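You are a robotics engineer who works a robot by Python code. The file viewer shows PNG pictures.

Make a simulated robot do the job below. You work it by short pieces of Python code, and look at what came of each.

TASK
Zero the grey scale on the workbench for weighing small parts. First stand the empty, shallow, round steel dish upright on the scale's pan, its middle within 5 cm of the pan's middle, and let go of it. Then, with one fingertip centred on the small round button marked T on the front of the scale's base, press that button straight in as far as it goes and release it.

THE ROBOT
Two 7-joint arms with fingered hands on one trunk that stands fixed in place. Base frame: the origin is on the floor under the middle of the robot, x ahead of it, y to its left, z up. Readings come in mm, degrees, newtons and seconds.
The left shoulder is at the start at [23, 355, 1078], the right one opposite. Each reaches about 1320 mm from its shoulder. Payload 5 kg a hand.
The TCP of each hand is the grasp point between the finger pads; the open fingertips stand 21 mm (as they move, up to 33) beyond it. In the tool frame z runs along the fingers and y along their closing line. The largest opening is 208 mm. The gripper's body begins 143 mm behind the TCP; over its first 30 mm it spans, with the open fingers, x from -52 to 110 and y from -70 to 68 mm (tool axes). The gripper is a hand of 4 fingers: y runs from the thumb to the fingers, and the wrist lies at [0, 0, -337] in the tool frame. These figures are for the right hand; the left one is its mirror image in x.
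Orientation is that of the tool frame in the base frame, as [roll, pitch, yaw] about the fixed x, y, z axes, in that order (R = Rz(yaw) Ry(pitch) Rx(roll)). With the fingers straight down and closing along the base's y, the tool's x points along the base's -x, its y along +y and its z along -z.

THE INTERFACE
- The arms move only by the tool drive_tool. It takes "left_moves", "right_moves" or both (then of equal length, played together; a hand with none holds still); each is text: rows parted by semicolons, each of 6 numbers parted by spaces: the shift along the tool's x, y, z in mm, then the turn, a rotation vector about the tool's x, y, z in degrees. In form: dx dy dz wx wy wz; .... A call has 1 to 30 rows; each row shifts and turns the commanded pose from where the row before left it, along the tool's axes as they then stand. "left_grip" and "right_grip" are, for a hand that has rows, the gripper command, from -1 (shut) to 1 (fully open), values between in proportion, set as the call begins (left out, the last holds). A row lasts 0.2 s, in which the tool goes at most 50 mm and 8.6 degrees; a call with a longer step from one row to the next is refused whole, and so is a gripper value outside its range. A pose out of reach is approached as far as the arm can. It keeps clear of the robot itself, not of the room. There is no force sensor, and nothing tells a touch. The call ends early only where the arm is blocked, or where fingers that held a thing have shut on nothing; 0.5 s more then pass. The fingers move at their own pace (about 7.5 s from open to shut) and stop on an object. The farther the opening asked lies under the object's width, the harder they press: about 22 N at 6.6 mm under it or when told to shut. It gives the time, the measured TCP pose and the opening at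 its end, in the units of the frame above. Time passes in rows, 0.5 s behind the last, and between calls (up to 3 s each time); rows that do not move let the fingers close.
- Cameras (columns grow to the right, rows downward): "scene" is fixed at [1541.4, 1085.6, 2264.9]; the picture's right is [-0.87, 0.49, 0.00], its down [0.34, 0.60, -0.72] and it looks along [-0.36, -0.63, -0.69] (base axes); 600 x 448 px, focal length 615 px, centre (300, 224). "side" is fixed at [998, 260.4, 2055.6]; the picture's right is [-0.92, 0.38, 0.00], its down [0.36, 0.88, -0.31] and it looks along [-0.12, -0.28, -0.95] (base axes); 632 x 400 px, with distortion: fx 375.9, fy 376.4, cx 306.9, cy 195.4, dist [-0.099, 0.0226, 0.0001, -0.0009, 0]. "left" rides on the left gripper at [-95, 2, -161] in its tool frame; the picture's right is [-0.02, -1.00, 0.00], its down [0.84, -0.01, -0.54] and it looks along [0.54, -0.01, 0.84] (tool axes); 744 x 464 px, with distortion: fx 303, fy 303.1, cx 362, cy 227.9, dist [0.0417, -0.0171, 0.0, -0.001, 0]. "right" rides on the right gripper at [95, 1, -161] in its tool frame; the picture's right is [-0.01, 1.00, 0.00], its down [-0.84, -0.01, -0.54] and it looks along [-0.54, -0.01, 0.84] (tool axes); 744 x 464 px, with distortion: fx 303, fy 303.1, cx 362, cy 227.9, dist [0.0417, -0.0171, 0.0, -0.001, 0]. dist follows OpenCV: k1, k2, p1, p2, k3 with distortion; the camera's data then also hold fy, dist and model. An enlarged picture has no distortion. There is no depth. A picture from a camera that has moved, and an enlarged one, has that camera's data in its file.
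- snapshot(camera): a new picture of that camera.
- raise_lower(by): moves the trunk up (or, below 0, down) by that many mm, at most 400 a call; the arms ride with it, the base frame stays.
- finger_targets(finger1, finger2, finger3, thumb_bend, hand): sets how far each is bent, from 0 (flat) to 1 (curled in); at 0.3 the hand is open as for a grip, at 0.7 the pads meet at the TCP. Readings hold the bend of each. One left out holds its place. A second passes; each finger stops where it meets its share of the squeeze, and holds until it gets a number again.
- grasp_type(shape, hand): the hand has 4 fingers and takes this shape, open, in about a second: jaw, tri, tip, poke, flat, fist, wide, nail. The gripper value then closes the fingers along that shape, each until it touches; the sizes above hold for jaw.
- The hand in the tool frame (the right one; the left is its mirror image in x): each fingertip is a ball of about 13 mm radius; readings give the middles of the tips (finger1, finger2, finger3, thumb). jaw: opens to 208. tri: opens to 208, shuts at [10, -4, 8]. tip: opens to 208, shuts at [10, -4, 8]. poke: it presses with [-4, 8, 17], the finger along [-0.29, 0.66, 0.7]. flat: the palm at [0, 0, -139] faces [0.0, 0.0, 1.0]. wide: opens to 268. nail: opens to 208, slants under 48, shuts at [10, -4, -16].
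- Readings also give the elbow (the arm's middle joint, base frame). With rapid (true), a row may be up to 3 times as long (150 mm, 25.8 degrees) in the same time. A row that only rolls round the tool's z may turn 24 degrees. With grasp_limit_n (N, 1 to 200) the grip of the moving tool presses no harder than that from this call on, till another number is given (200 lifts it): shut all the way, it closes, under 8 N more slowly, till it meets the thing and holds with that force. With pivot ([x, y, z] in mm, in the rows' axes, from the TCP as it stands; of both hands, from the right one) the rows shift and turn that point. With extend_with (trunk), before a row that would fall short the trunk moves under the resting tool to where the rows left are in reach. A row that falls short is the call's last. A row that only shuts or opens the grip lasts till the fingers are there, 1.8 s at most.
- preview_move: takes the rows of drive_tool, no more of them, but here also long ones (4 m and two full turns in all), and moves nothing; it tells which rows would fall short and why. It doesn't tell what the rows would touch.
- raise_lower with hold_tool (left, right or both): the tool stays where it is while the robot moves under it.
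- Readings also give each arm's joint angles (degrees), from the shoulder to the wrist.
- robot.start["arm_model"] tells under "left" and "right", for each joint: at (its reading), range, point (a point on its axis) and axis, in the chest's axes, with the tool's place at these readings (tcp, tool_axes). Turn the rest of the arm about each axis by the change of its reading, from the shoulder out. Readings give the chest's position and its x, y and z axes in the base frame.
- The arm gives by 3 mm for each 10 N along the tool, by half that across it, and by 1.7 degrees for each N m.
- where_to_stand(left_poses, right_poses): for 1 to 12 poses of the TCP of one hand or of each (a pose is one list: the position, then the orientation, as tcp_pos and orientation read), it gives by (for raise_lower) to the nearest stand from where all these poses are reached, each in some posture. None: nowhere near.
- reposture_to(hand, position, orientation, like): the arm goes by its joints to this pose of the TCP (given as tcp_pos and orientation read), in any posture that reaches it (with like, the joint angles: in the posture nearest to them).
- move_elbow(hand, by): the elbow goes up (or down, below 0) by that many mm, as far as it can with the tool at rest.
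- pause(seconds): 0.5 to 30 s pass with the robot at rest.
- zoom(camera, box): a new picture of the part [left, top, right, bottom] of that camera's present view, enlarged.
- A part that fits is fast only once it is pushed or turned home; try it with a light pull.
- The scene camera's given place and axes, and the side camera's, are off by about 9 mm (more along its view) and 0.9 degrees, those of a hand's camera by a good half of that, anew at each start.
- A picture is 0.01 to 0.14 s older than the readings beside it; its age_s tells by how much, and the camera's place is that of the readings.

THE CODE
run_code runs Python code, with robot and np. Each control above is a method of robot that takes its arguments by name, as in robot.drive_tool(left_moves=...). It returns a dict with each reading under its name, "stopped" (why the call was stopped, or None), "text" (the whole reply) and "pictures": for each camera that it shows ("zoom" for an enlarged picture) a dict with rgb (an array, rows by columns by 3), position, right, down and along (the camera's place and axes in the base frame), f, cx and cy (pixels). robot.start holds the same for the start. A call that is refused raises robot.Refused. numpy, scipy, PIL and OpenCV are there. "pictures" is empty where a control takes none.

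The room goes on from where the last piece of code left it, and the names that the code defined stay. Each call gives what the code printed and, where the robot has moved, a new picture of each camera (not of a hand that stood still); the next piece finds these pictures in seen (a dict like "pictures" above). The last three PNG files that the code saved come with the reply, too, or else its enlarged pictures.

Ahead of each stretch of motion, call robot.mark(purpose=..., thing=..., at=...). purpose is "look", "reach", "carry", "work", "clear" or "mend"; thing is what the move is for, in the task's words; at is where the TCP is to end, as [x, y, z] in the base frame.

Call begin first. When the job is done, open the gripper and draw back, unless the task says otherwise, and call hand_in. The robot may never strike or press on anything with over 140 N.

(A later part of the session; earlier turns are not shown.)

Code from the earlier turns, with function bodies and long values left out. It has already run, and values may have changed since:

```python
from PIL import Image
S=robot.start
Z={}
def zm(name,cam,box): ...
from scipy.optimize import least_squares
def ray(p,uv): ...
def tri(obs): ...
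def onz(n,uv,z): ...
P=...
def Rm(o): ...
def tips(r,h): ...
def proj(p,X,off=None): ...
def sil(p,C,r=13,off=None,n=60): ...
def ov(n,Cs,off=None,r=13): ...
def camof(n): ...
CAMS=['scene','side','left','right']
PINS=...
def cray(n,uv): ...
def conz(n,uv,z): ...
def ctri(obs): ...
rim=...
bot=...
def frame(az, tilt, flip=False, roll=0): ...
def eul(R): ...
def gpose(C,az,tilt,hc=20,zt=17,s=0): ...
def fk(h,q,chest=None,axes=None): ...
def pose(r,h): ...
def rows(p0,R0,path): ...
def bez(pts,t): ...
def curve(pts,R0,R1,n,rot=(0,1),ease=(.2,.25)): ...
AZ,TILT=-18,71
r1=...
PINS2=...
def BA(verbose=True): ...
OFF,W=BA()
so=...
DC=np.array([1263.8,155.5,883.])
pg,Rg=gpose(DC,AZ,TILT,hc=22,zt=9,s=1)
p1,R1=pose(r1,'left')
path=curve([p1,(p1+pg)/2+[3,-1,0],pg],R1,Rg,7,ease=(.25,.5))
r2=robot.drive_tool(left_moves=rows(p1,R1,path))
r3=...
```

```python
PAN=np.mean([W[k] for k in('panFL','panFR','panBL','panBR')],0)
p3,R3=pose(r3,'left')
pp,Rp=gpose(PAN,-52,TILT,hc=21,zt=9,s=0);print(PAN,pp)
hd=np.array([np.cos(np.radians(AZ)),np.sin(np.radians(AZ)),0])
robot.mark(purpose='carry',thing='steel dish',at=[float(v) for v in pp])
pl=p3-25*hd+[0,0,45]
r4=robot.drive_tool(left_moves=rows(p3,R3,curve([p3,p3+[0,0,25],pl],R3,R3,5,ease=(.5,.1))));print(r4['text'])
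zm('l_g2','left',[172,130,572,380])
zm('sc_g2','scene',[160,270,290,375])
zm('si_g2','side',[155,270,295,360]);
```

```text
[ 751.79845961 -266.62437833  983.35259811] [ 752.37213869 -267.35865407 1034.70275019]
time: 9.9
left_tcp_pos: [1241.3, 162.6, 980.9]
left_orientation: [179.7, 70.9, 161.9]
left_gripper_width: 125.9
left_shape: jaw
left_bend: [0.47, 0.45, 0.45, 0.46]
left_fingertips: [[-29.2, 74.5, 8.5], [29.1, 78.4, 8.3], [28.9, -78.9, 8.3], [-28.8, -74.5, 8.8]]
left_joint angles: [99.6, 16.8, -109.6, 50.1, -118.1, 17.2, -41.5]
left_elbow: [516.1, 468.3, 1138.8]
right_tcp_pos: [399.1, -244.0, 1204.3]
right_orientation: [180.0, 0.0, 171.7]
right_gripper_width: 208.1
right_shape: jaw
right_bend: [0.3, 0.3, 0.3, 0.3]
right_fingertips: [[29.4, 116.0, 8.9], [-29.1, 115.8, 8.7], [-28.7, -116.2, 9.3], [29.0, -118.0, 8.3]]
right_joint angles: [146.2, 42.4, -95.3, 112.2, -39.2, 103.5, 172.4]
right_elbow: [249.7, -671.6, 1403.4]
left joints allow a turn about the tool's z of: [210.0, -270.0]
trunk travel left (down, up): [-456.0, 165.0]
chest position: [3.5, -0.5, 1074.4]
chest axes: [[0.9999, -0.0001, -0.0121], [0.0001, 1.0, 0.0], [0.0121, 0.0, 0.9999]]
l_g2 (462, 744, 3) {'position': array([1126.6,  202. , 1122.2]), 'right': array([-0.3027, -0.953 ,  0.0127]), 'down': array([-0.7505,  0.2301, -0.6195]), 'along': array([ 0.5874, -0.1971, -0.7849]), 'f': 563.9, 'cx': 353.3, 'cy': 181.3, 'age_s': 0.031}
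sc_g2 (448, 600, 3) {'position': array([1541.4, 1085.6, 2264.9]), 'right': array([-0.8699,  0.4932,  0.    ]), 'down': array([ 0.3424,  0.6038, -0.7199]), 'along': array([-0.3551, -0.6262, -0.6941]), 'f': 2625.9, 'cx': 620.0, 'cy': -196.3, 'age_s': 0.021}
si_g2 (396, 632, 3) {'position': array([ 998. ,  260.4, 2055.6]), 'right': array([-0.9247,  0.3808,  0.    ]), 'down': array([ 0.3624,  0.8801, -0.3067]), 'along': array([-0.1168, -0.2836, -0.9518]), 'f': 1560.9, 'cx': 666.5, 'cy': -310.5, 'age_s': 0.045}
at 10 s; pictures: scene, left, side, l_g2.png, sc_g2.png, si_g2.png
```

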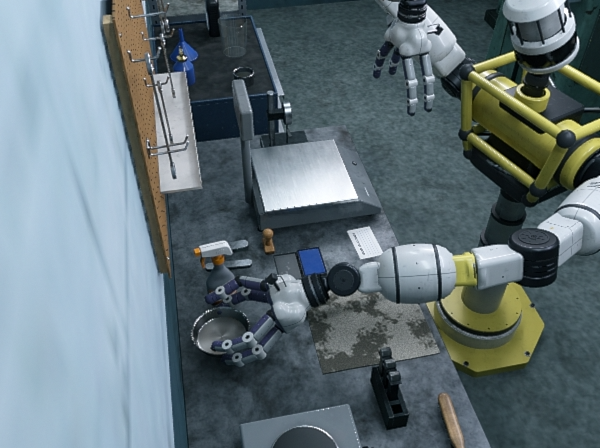

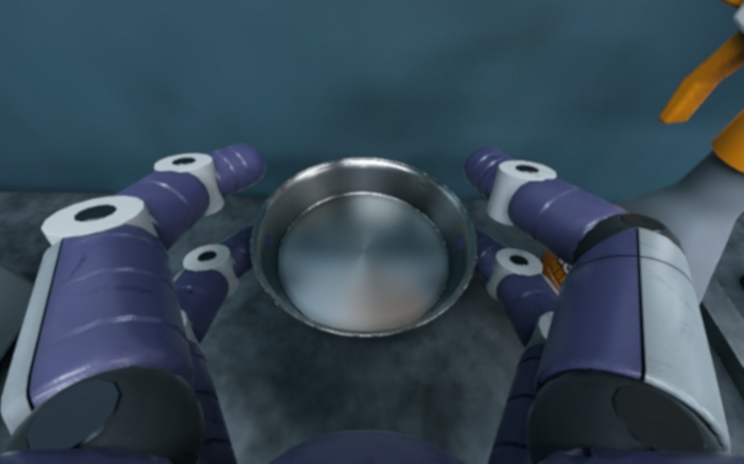

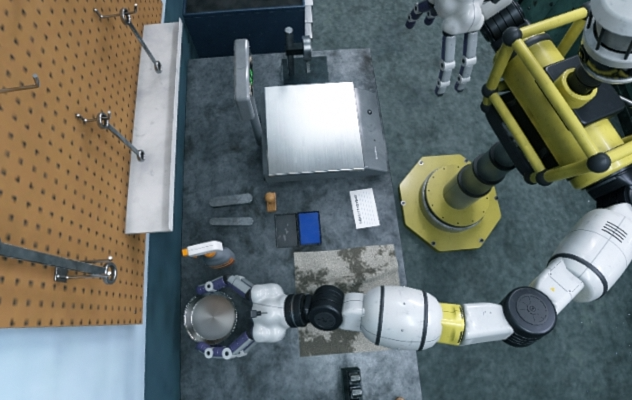

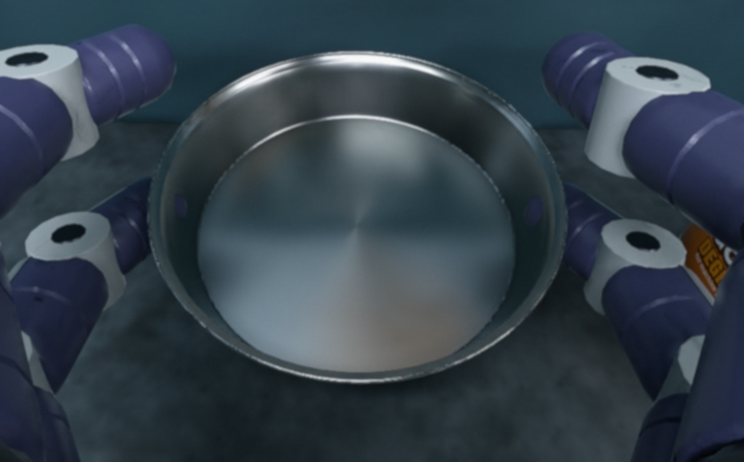

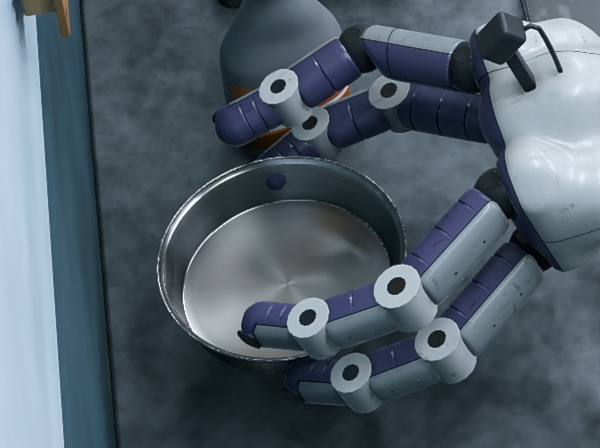

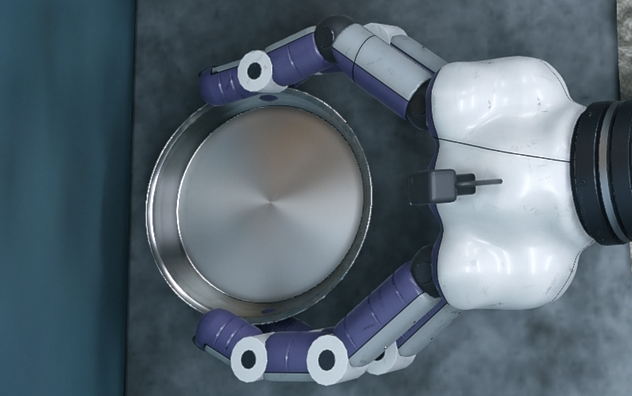

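```python
p4,R4=pose(r4,'left')
path=curve([p4,p4-240*hd+[0,0,95],np.array([770,20,1125.]),pp+[0,0,26]],R4,Rp,26,rot=(.12,.95),ease=(.15,.25))
bott=np.array([[1210,3],[1195,21],[1174,32],[1152,33],[1130,24],[1120,10],[1125,-5]])
cl=[]
for p,R in path:
    c=p+R@[29,0,9];pts=[p+R@np.array([x,y,z]) for x in(-29,29) for y,z in((-112,-82),(-110,-30),(-93,9))]
    cl.append((round(min(np.linalg.norm(bott-c[:2],axis=1).min()-75,min(np.linalg.norm(bott-q[:2],axis=1).min() for q in pts))),(c-[0,0,21]).round().tolist()))
print(cl)
r=robot.preview_move(left_moves=rows(p4,R4,path));print(r['text'])
if r['text'].startswith('every row') and min(c[0] for c in cl)>25:
    r5=robot.drive_tool(left_moves=rows(p4,R4,path));print(r5['text'])
    zm('l_p','left',[100,40,644,380])
    zm('sc_p','scene',[230,100,400,227])
    zm('si_p','side',[235,70,410,181]);
```

```text
[(35, [1231.0, 166.0, 933.0]), (40, [1215.0, 170.0, 940.0]), (43, [1192.0, 174.0, 949.0]), (50, [1162.0, 177.0, 960.0]), (60, [1129.0, 177.0, 972.0]), (75, [1096.0, 173.0, 983.0]), (81, [1064.0, 166.0, 993.0]), (89, [1032.0, 155.0, 1002.0]), (99, [1001.0, 141.0, 1011.0]), (113, [971.0, 124.0, 1018.0]), (126, [943.0, 105.0, 1024.0]), (141, [916.0, 83.0, 1029.0]), (159, [891.0, 59.0, 1033.0]), (178, [868.0, 33.0, 1036.0]), (198, [847.0, 5.0, 1038.0]), (219, [827.0, -24.0, 1038.0]), (241, [810.0, -54.0, 1038.0]), (264, [795.0, -86.0, 1036.0]), (286, [782.0, -118.0, 1034.0]), (307, [772.0, -151.0, 1030.0]), (326, [764.0, -180.0, 1026.0]), (343, [759.0, -206.0, 1021.0]), (356, [756.0, -227.0, 1018.0]), (367, [754.0, -245.0, 1014.0]), (375, [752.0, -258.0, 1011.0]), (381, [752.0, -267.0, 1009.0])]
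every row is in reach
left fingertips at the last pose, as now bent (base frame): [[819.0, -234.0, 1084.0], [810.0, -217.0, 1029.0], [687.0, -312.0, 1029.0], [702.0, -326.0, 1084.0]]
time: 15.8
left_tcp_pos: [750.1, -265.8, 1059.7]
left_orientation: [178.8, 71.3, 126.8]
left_gripper_width: 125.5
left_shape: jaw
left_bend: [0.47, 0.45, 0.45, 0.46]
left_fingertips: [[-29.2, 74.5, 8.5], [29.3, 77.1, 8.1], [28.4, -78.0, 7.9], [-28.8, -74.5, 8.8]]
left_joint angles: [105.0, 15.3, -95.2, 105.6, -143.1, 38.9, -16.3]
left_elbow: [512.4, 456.6, 1198.7]
right_tcp_pos: [399.0, -244.3, 1204.3]
right_orientation: [180.0, 0.0, 171.7]
right_gripper_width: 208.1
right_shape: jaw
right_bend: [0.3, 0.3, 0.3, 0.3]
right_fingertips: [[29.4, 116.0, 8.9], [-29.1, 115.8, 8.7], [-28.7, -116.2, 9.3], [29.0, -118.0, 8.3]]
right_joint angles: [146.0, 42.5, -95.4, 112.6, -39.4, 103.3, 172.5]
right_elbow: [251.8, -675.4, 1404.6]
left joints allow a turn about the tool's z of: [200.0, -230.0]
trunk travel left (down, up): [-456.0, 165.0]
chest position: [3.0, 0.5, 1078.8]
chest axes: [[0.9999, 0.0, -0.0113], [0.0, 1.0, 0.0001], [0.0113, -0.0001, 0.9999]]
l_p (462, 744, 3) {'position': array([ 676.1, -170.1, 1199.6]), 'right': array([-0.7836, -0.6212,  0.0065]), 'down': array([-0.4886,  0.6098, -0.624 ]), 'along': array([ 0.3837, -0.4922, -0.7814]), 'f': 416.3, 'cx': 357.8, 'cy': 254.7, 'age_s': 0.036}
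sc_p (448, 600, 3) {'position': array([1541.4, 1085.6, 2264.9]), 'right': array([-0.8699,  0.4932,  0.    ]), 'down': array([ 0.3424,  0.6038, -0.7199]), 'along': array([-0.3551, -0.6262, -0.6941]), 'f': 2171.0, 'cx': 247.1, 'cy': 437.4, 'age_s': 0.033}
si_p (396, 632, 3) {'position': array([ 998. ,  260.4, 2055.6]), 'right': array([-0.9247,  0.3808,  0.    ]), 'down': array([ 0.3624,  0.8801, -0.3067]), 'along': array([-0.1168, -0.2836, -0.9518]), 'f': 1312.9, 'cx': 259.5, 'cy': 445.9, 'age_s': 0.023}
at 16 s; pictures: scene, left, side, l_p.png, sc_p.png, si_p.png
```

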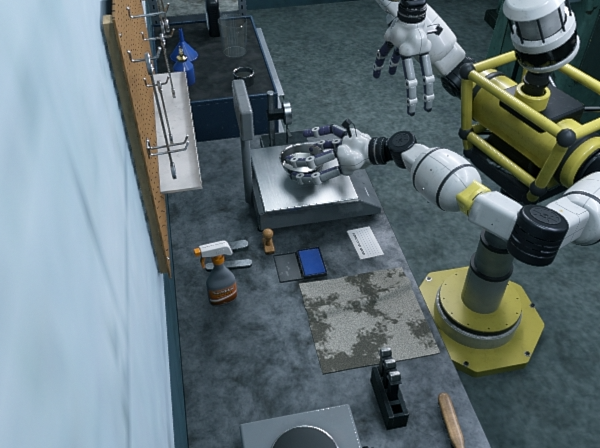

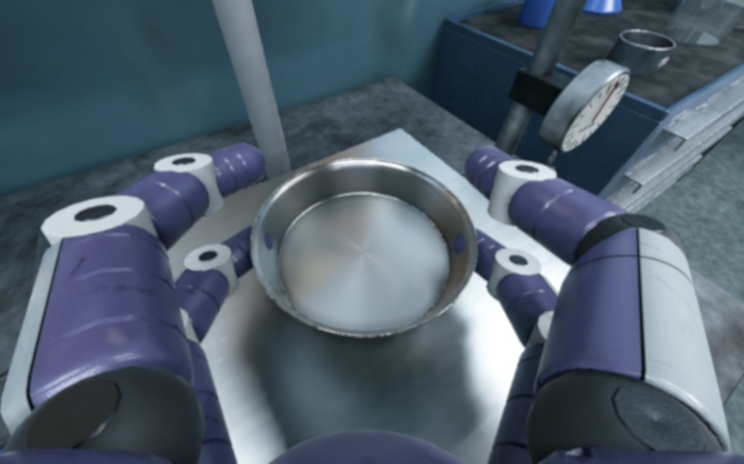

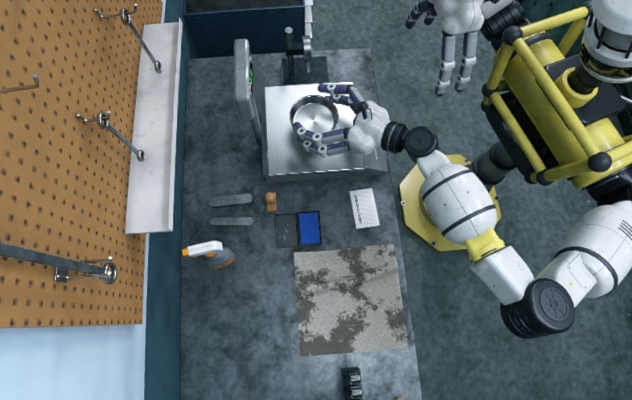

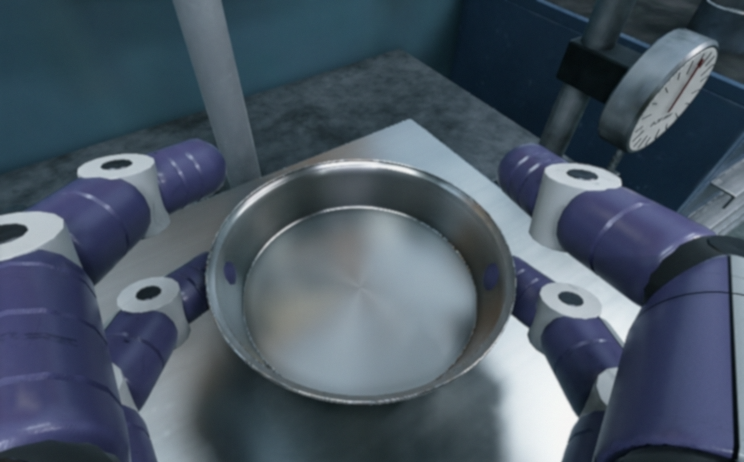

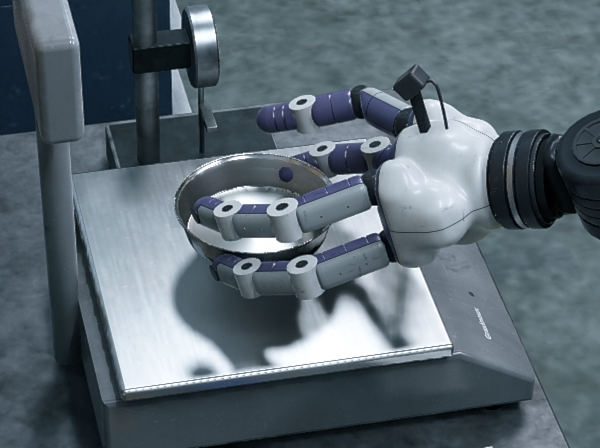

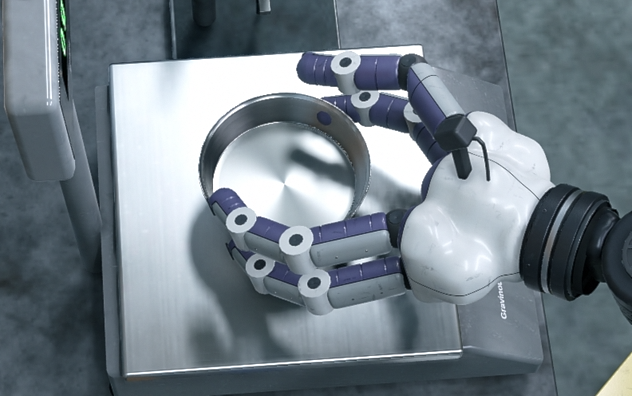

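```python
print(ctri([('l_p',(410,118.5))]+P['panBR']),ctri([('l_p',(360,286)),('si_p',(285,186))]))
p5,R5=pose(r5,'left')
pp2=np.array([pp[0],pp[1],1034.5])
r6=robot.drive_tool(left_moves=rows(p5,R5,curve([p5,pp2],R5,Rp,5,ease=(.1,.7))));print(r6['stopped'],r6['left_tcp_pos'],r6['left_orientation'],r6['left_fingertips'])
zm('l_p2','left',[100,40,644,380])
pclear=np.array([640,130,1190.])
robot.mark(purpose='clear',thing='steel dish',at=[float(v) for v in pclear])
r7=robot.drive_tool(left_moves='0 0 0 0 0 0',left_grip=0.72);print(r7['text'])
zm('l_p3','left',[100,40,644,380])
zm('sc_p3','scene',[230,100,400,227]);
```

```text
(array([ 842.5, -459.3,  984.4]), [1.9, 1.2, 0.9, 1.8]) (array([ 749.1, -263.8, 1017.6]), [0.9, 0.9])
None [751.1, -267.8, 1038.4] [-179.3, 71.3, 128.6] [[-29.2, 74.5, 8.5], [29.3, 77.1, 8.1], [28.7, -76.8, 8.3], [-28.8, -74.5, 8.8]]
l_p2 (462, 744, 3) {'position': array([ 679.2, -168.3, 1178.8]), 'right': array([-0.7852, -0.619 ,  0.0171]), 'down': array([-0.4912,  0.6058, -0.6259]), 'along': array([ 0.3771, -0.4998, -0.7797]), 'f': 416.3, 'cx': 357.8, 'cy': 254.7, 'age_s': 0.025}
time: 18.9
left_tcp_pos: [751.8, -267.5, 1034.7]
left_orientation: [-179.2, 71.1, 128.8]
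left_gripper_width: 176.4
left_shape: jaw
left_bend: [0.36, 0.36, 0.36, 0.37]
left_fingertips: [[-29.4, 100.4, 8.6], [28.6, 102.8, 8.0], [29.1, -102.8, 9.1], [-29.6, -102.1, 8.3]]
left_joint angles: [102.5, 15.2, -95.2, 105.4, -145.2, 38.9, -16.0]
left_elbow: [514.7, 453.5, 1179.2]
right_tcp_pos: [398.9, -244.0, 1204.4]
right_orientation: [180.0, 0.0, 171.7]
right_gripper_width: 208.1
right_shape: jaw
right_bend: [0.3, 0.3, 0.3, 0.3]
right_fingertips: [[29.4, 116.0, 8.9], [-29.1, 115.8, 8.7], [-28.7, -116.2, 9.3], [29.0, -118.0, 8.3]]
right_joint angles: [146.0, 42.5, -95.4, 112.6, -39.4, 103.2, 172.5]
right_elbow: [253.9, -667.3, 1406.1]
left joints allow a turn about the tool's z of: [200.0, -220.0]
trunk travel left (down, up): [-456.0, 165.0]
chest position: [2.8, 0.6, 1078.8]
chest axes: [[0.9999, 0.0, -0.0111], [0.0, 1.0, 0.0], [0.0111, 0.0, 0.9999]]
l_p3 (462, 744, 3) {'position': array([ 679.8, -169.6, 1174.7]), 'right': array([-0.7851, -0.6191,  0.0186]), 'down': array([-0.4938,  0.6075, -0.6222]), 'along': array([ 0.3738, -0.4976, -0.7827]), 'f': 416.3, 'cx': 357.8, 'cy': 254.7, 'age_s': 0.024}
sc_p3 (448, 600, 3) {'position': array([1541.4, 1085.6, 2264.9]), 'right': array([-0.8699,  0.4932,  0.    ]), 'down': array([ 0.3424,  0.6038, -0.7199]), 'along': array([-0.3551, -0.6262, -0.6941]), 'f': 2171.0, 'cx': 247.1, 'cy': 437.4, 'age_s': 0.02}
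at 19 s; pictures: scene, left, side, l_p2.png, l_p3.png, sc_p3.png
```

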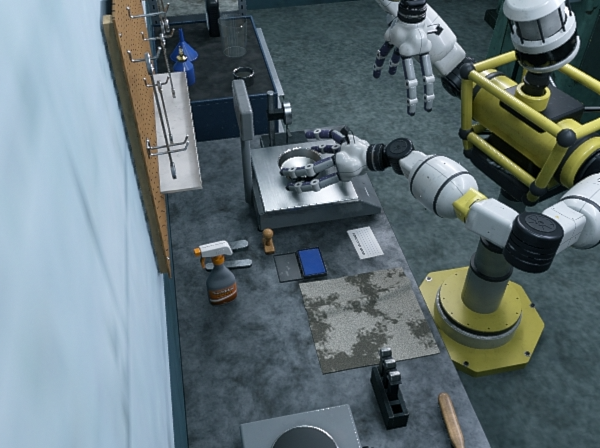

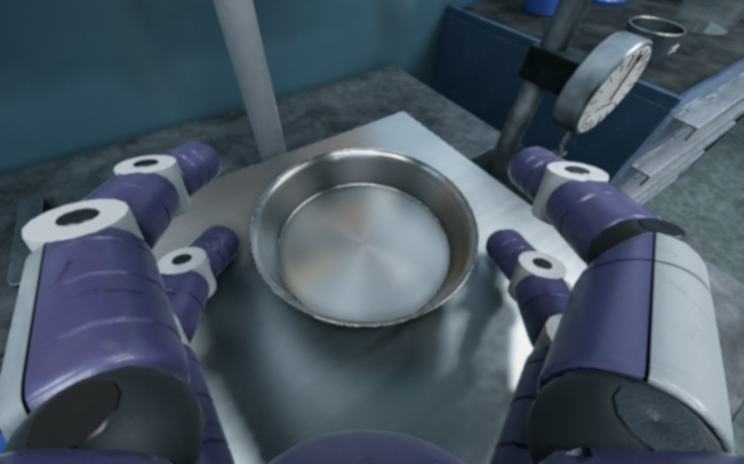

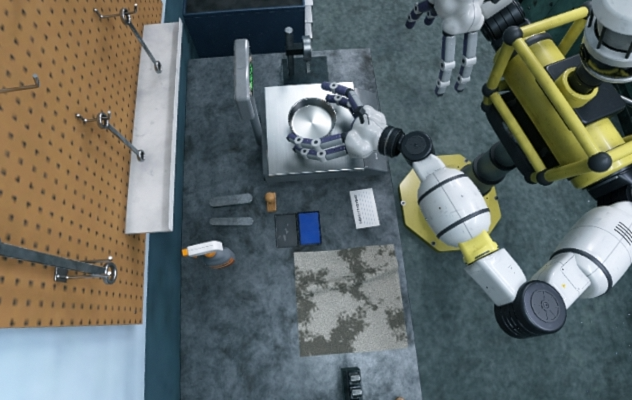

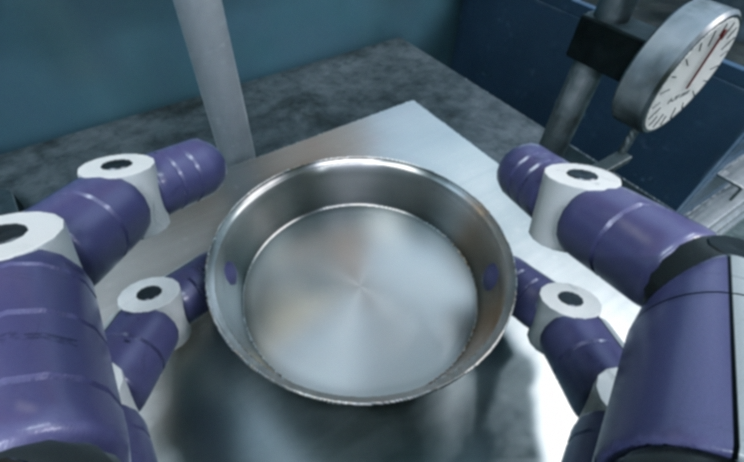

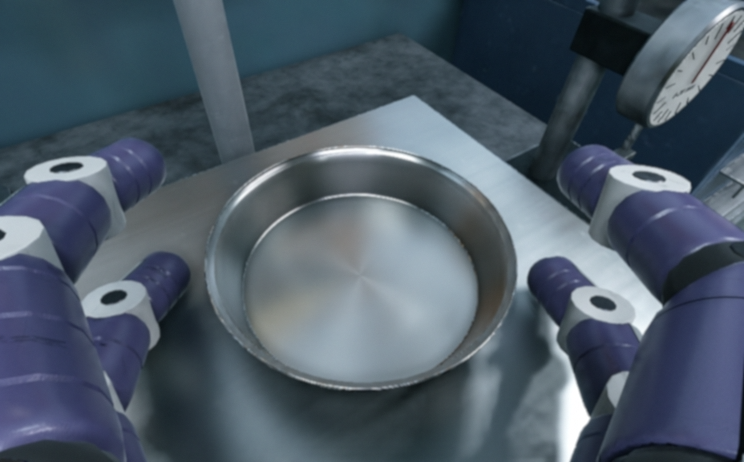

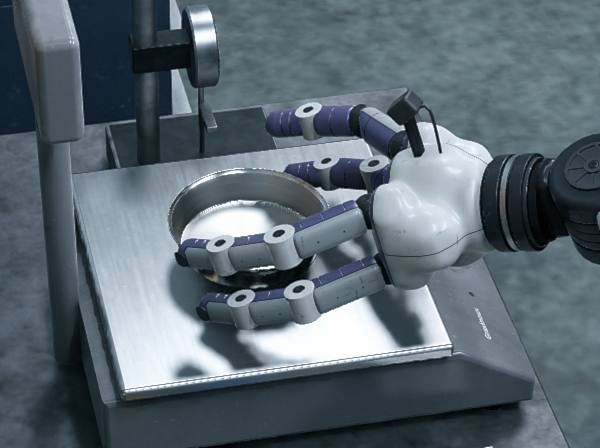

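```python
p7,R7=pose(r7,'left')
pclear=np.array([620,100,1170.]);Rcl=frame(-64,TILT)
robot.mark(purpose='clear',thing='steel dish',at=[float(v) for v in pclear])
path=curve([p7,p7-95*R7[:,2]+[0,0,75],pclear],R7,Rcl,14,rot=(.3,1),ease=(.25,.25))
r=robot.preview_move(left_moves=rows(p7,R7,path));print(r['text'])
print([(R7.T@(p-p7)).round().tolist()+[round(p[2]-p7[2])] for p,R in path[:6]])
if r['text'].startswith('every row'):
    r8=robot.drive_tool(left_moves=rows(p7,R7,path));print(r8['stopped'],r8['left_tcp_pos'])
    robot.mark(purpose='reach',thing='button marked T',at=[float(v) for v in W['btn']+[-8,3,15]])
    r9=robot.grasp_type(shape='poke',hand='right');print(r9['text'])
    zm('sc_poke','scene',[330,0,490,130])
    zm('si_poke','side',[370,0,530,110])
    zm('l_v','left',[340,60,620,240]);
```

```text
every row is in reach
left fingertips at the last pose, as now bent (base frame): [[720.0, 128.0, 1195.0], [712.0, 146.0, 1141.0], [529.0, 56.0, 1140.0], [537.0, 40.0, 1196.0]]
[[-6.0, 0.0, -10.0, 9], [-14.0, 1.0, -29.0, 23], [-24.0, 5.0, -56.0, 41], [-32.0, 12.0, -92.0, 60], [-36.0, 22.0, -128.0, 76], [-38.0, 32.0, -164.0, 89]]
None [620.7, 99.8, 1171.3]
time: 23.9
left_tcp_pos: [620.3, 99.3, 1169.9]
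left_orientation: [179.6, 71.0, 115.4]
left_gripper_width: 176.5
left_shape: jaw
left_bend: [0.36, 0.36, 0.36, 0.37]
left_fingertips: [[-29.7, 101.7, 8.9], [28.6, 102.8, 8.0], [29.1, -102.8, 9.1], [-29.6, -102.1, 8.3]]
left_joint angles: [123.6, 62.9, -100.5, 127.3, -67.1, 25.1, -89.8]
left_elbow: [249.1, 792.5, 1215.2]
right_tcp_pos: [398.8, -244.0, 1204.6]
right_orientation: [180.0, 0.0, 171.7]
right_gripper_width: 0.0
right_shape: poke
right_bend: [0.8, 0.8, 0.8, 0.31]
right_fingertips: [[29.1, 16.5, -49.9], [-29.3, 16.3, -49.0], [-29.5, -16.9, -48.8], [2.9, 3.2, 6.7]]
right_joint angles: [146.1, 42.5, -95.4, 112.5, -39.4, 103.3, 172.5]
right_elbow: [254.9, -672.5, 1405.6]
trunk travel left (down, up): [-456.0, 165.0]
chest position: [3.0, 0.5, 1077.5]
chest axes: [[0.9999, 0.0, -0.0112], [0.0, 1.0, 0.0], [0.0112, 0.0, 0.9999]]
sc_poke (448, 600, 3) {'position': array([1541.4, 1085.6, 2264.9]), 'right': array([-0.8699,  0.4932,  0.    ]), 'down': array([ 0.3424,  0.6038, -0.7199]), 'along': array([-0.3551, -0.6262, -0.6941]), 'f': 2120.9, 'cx': -79.1, 'cy': 771.9, 'age_s': 0.033}
si_poke (396, 632, 3) {'position': array([ 998. ,  260.4, 2055.6]), 'right': array([-0.9247,  0.3808,  0.    ]), 'down': array([ 0.3624,  0.8801, -0.3067]), 'along': array([-0.1168, -0.2836, -0.9518]), 'f': 1224.4, 'cx': -174.7, 'cy': 675.9, 'age_s': 0.023}
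l_v (462, 744, 3) {'position': array([ 569.4,  210.8, 1312.3]), 'right': array([-0.8981, -0.4397,  0.0117]), 'down': array([-0.3513,  0.701 , -0.6206]), 'along': array([ 0.2646, -0.5614, -0.784 ]), 'f': 785.9, 'cx': 71.9, 'cy': 430.3, 'age_s': 0.036}
at 24 s; pictures: scene, right, left, side, sc_poke.png, si_poke.png, l_v.png
```

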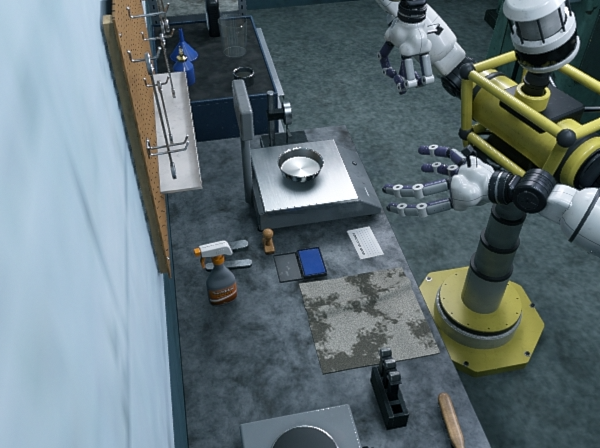

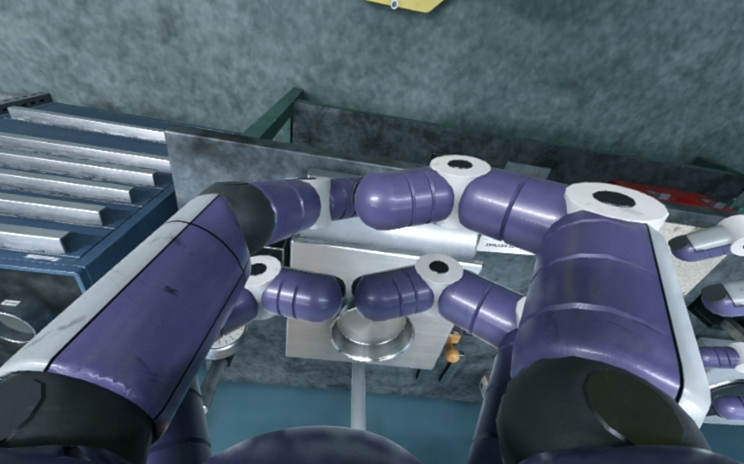

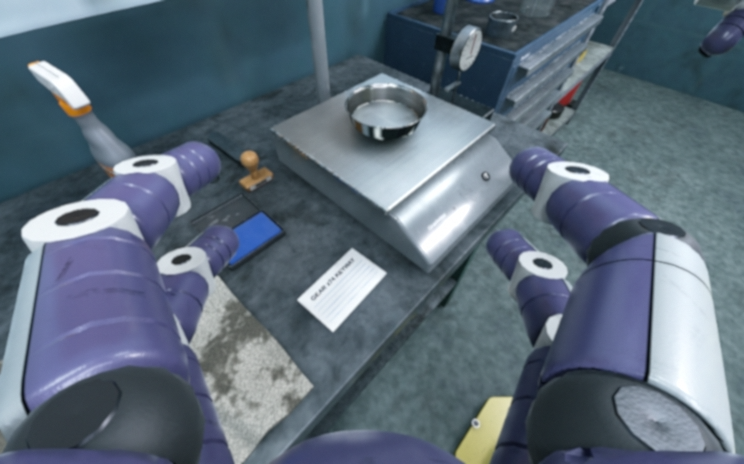

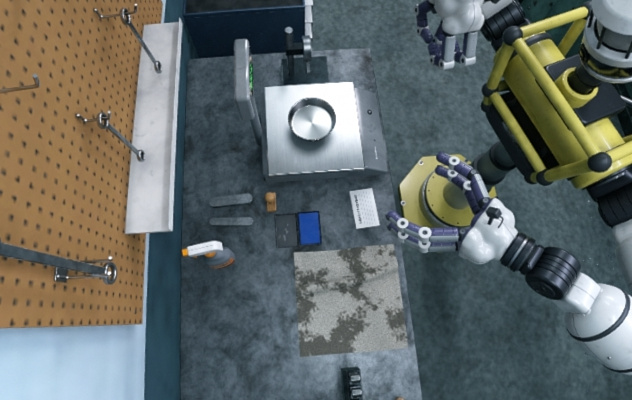

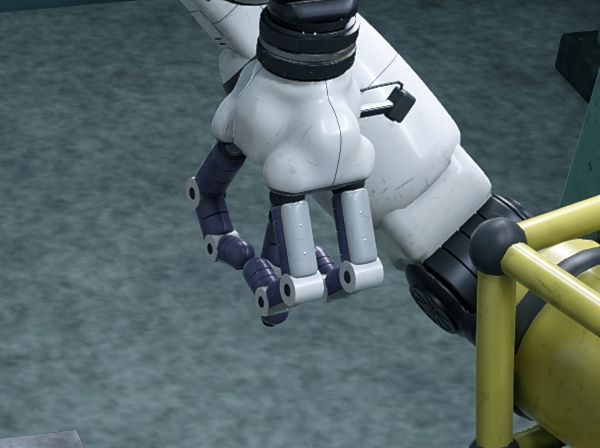

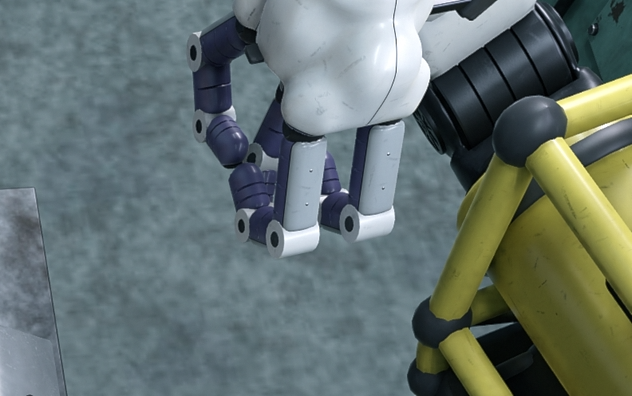

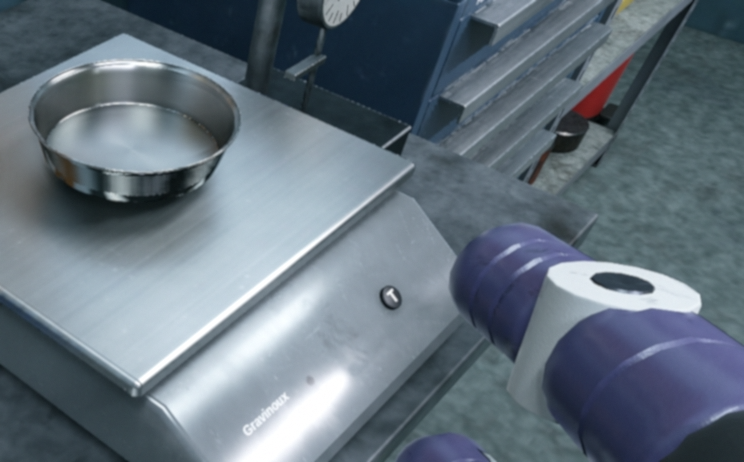

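```python
r=robot.snapshot(camera='right');print(r['text'])
zm('l_b2','left',[446,150,526,200])
zm('r_pk','right',[230,130,480,330])
zm('sc_b','scene',[320,135,410,225]);
```

```text
taken
l_b2 (462, 744, 3) {'position': array([ 569.4,  210.8, 1312.3]), 'right': array([-0.8981, -0.4397,  0.0117]), 'down': array([-0.3513,  0.701 , -0.6206]), 'along': array([ 0.2646, -0.5614, -0.784 ]), 'f': 2809.3, 'cx': -769.2, 'cy': 717.9, 'age_s': 0.036}
r_pk (462, 744, 3) {'position': array([ 306.5, -229.5, 1364.5]), 'right': array([ 1.581e-01,  9.874e-01, -1.000e-04]), 'down': array([ 0.8313, -0.1332,  0.5397]), 'along': array([ 0.5329, -0.0854, -0.8419]), 'f': 703.0, 'cx': 387.5, 'cy': 226.0, 'age_s': 0.029}
sc_b (448, 600, 3) {'position': array([1541.4, 1085.6, 2264.9]), 'right': array([-0.8699,  0.4932,  0.    ]), 'down': array([ 0.3424,  0.6038, -0.7199]), 'along': array([-0.3551, -0.6262, -0.6941]), 'f': 3063.5, 'cx': -23.6, 'cy': 443.0, 'age_s': 0.033}
at 24 s; pictures: l_b2.png, r_pk.png, sc_b.png
```

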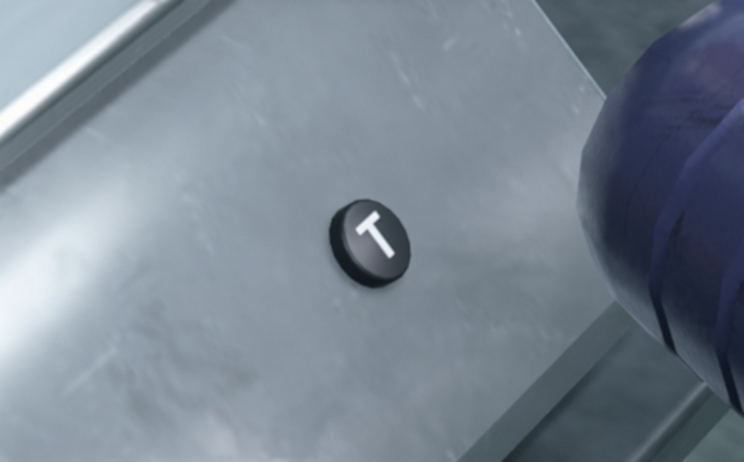

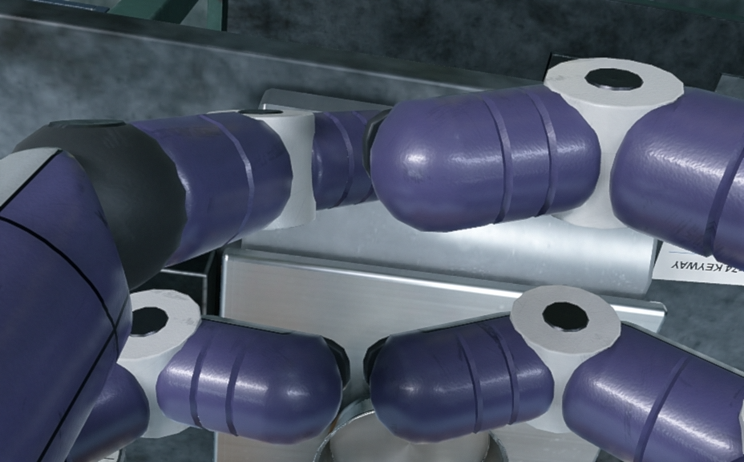

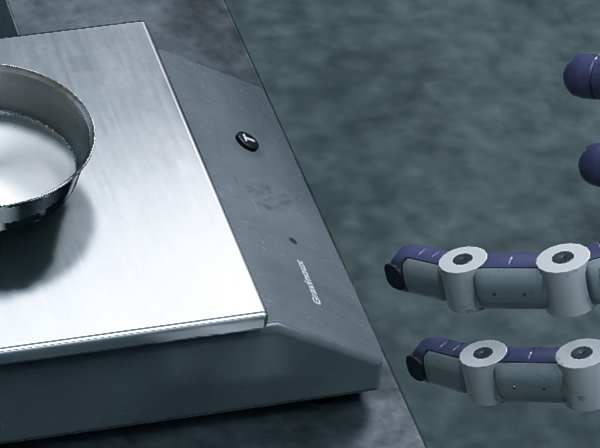

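```python
P['btn']=[('r_b',(378,230.5)),('l_b',(383,242.5)),('si_scale',(481.5,152.5)),('sc_b',(248.5,139.5)),('l_b2',(378.8,237.7))]
P['led']+=[('l_v',(310,380.5))]
P['panFR']+=[('l_v',(413,165))];P['panFL']+=[('l_v',(136,386))];P['panBR']+=[('l_v',(124,33)),('l_p',(410,118.5)),('l_p3',(414,95))];P['benchFR']+=[('l_v',(597,214))]
PINS2+=[(r9,'left',0,-1,[('sc_b',(462,259)),('left2',(146,163))]),(r9,'left',0,-1,[('sc_b',(563,258)),('left2',(77,217))]),(r9,'left',1,-1,[('sc_b',(483,352.5)),('left2',(182.5,259))]),
(r9,'right',0,1,[('r_pk',(614,79))][:0]+[('r_pk',(614,79))])][:3]
Z['left2']=robot.snapshot(camera='left')['pictures']['left']
OFF,W=BA()
sl=[ctri(o) for o in([('r_btn',(83,54)),('l_scale',(522,367)),('sc_b',(262,87))],[('l_scale',(712,257)),('l_v',(412,198))],[('r_btn',(700,145)),('l_scale',(52,272)),('sc_b',(380,362))],[('l_scale',(160,148)),('l_v',(167,407)),('sc_b',(282,324))])]
print(sl)
Q=np.array([s[0] for s in sl]+[W['led']]);n=np.linalg.svd(Q-Q.mean(0))[2][2];n*=np.sign(n[2]);print(n,np.degrees(np.arccos(n[2])),(Q-Q.mean(0))@n,(W['btn']-Q.mean(0))@n)
T=[ctri(o)[0] for o in([('r_b',(381.5,205.5)),('l_b',(357,260)),('l_b2',(392,255.5))],[('r_b',(397,255)),('l_b',(384,224)),('l_b2',(358,231.5))],[('r_b',(353.5,248.5)),('l_b',(424,233.5)),('l_b2',(378,214.5))])]
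m=np.cross(T[1]-T[0],T[2]-T[0]);print(T,m/np.linalg.norm(m))
p9,R9=pose(r9,'right')
for nm,o in(('f2 mid',[('sc_poke',(287,290)),('si_poke',(275,239))]),('f1 mid',[('sc_poke',(347,277)),('si_poke',(348,224))]),('f2 dist',[('sc_poke',(261,301)),('si_poke',(241,225))]),('f3 mid',[('sc_poke',(191,193)),('si_poke',(193,53))]),('f3 dist',[('sc_poke',(210,248)),('si_poke',(199,127))])):
    print(nm,(R9.T@(ctri(o)[0]-p9)).round(),ctri(o)[1])
```

```text
rms 0.6846133694562545 max 2.9916203835116364 [ 12.7 112.5 -23.7  94.7 -75.2] [[ -40.3  104.6  -27.2]
 [ -41.1   95.7  -80.7]
 [ -40.5 -101.7  -28. ]
 [  18.   105.   -26.9]
 [  16.7 -106.1  -28.3]
 [ -41.4  107.8  -27. ]
 [ -42.2   98.2  -80.7]
 [  17.3  107.9  -27.5]]
scene [ 0.17  1.69  6.68 -0.09  0.35  0.19]
side [ 6.29 -2.43  7.61  0.01  0.02  0.04]
left [-0.21  2.85 -7.52  0.31 -0.19 -0.13]
right [ 6.87  4.08 -2.54 -0.32  0.57 -0.1 ]
btn [ 546.7 -261.7  945.1] [0.6 1.  0.9]
led [ 577.  -162.7  939. ] [0.6 0.9 1.1]
panFL [662.8 -72.6 982.7] [0.8 0.9 1.1]
panFR [ 565.8 -369.3  982.6] [0.8 1.2 1.1]
panBR [ 844.4 -460.9  983.2] [0.8 1.5 1.1]
panBL [ 941.4 -164.   983.1] [0.9 1.2 1.2]
dishc [1266.1  154.9  889.6] [1.  0.8 1.5]
card1 [742.8  73.6 880.4] [0.9 1.  1.4]
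card2 [712.2 -49.4 880.8] [0.9 1.1 1.4]
card3 [638.6 -31.4 880.5] [0.9 1.  1.4]
card4 [669.   92.5 880.3] [1.  1.  1.5]
rag1 [750.4 459.1 884. ] [1.1 1.1 1.6]
rag2 [655.7 163.9 883.6] [1.1 1.  1.8]
rag3 [955.2  67.2 883.8] [1.2 1.5 1.9]
rag4 [1052.1  359.5  883.4] [1.2 1.3 1.9]
benchFR [ 397.8 -544.9  880.1] [1.1 2.  1.5]
[(array([ 486.5, -332.3,  919.4]), [0.3, 0.5, 0.5]), (array([ 558.1, -365.6,  957.3]), [0.7, 0.7]), (array([578.2, -56. , 915.4]), [0.2, 0.6, 0.5]), (array([646.4, -78.7, 962.3]), [2.0, 0.9, 2.5])]
[-0.46803256  0.14664539  0.87145892] 29.37137918480036 [ 2.38350065 -2.98262886 -3.50280085  2.11995173  1.98197733] 6.989102711364604
[array([ 542.9, -260.5,  943.3]), array([ 550.6, -259. ,  947.6]), array([ 548.1, -266.1,  947.4])] [ 0.50442755 -0.15368104 -0.84966757]
f2 mid [-42.  91. -73.] [0.1, 0.1]
f1 mid [ 16.  92. -74.] [0.5, 0.5]
f2 dist [-42.  50. -39.] [0.4, 0.4]
f3 mid [-45. -88. -75.] [0.3, 0.3]
f3 dist [-43. -46. -40.] [0.2, 0.2]
at 24 s; pictures: none, as the robot has not moved
```

```python
zm('si_tip','side',[380,203,425,240])
zm('si_tip2','side',[428,143,473,180])
TL9=tips(r9,'left');TR9=tips(r9,'right')
zm('l_rt','left',[674,0,744,70])
Image.fromarray(ov('si_tip',TL9,OFF['side'])).resize((1264,792),Image.LANCZOS).save('o1.png')
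Image.fromarray(ov('si_tip2',TL9,OFF['side'])).resize((1264,792),Image.LANCZOS).save('o2.png')
Image.fromarray(ov('l_rt',TR9,OFF['left'])).save('o3.png')
```

```text
si_tip (396, 632, 3) {'position': array([ 998. ,  260.4, 2055.6]), 'right': array([-0.9247,  0.3808,  0.    ]), 'down': array([ 0.3624,  0.8801, -0.3067]), 'along': array([-0.1168, -0.2836, -0.9518]), 'f': 3980.2, 'cx': -705.4, 'cy': -81.0, 'age_s': 0.023}
si_tip2 (396, 632, 3) {'position': array([ 998. ,  260.4, 2055.6]), 'right': array([-0.9247,  0.3808,  0.    ]), 'down': array([ 0.3624,  0.8801, -0.3067]), 'along': array([-0.1168, -0.2836, -0.9518]), 'f': 3922.9, 'cx': -1209.8, 'cy': 558.0, 'age_s': 0.023}
l_rt (462, 744, 3) {'position': array([ 569.4,  210.8, 1312.3]), 'right': array([-0.8981, -0.4397,  0.0117]), 'down': array([-0.3513,  0.701 , -0.6206]), 'along': array([ 0.2646, -0.5614, -0.784 ]), 'f': 1955.2, 'cx': -1733.3, 'cy': 1456.8, 'age_s': 0.036}
at 24 s; pictures: o1.png, o2.png, o3.png
```

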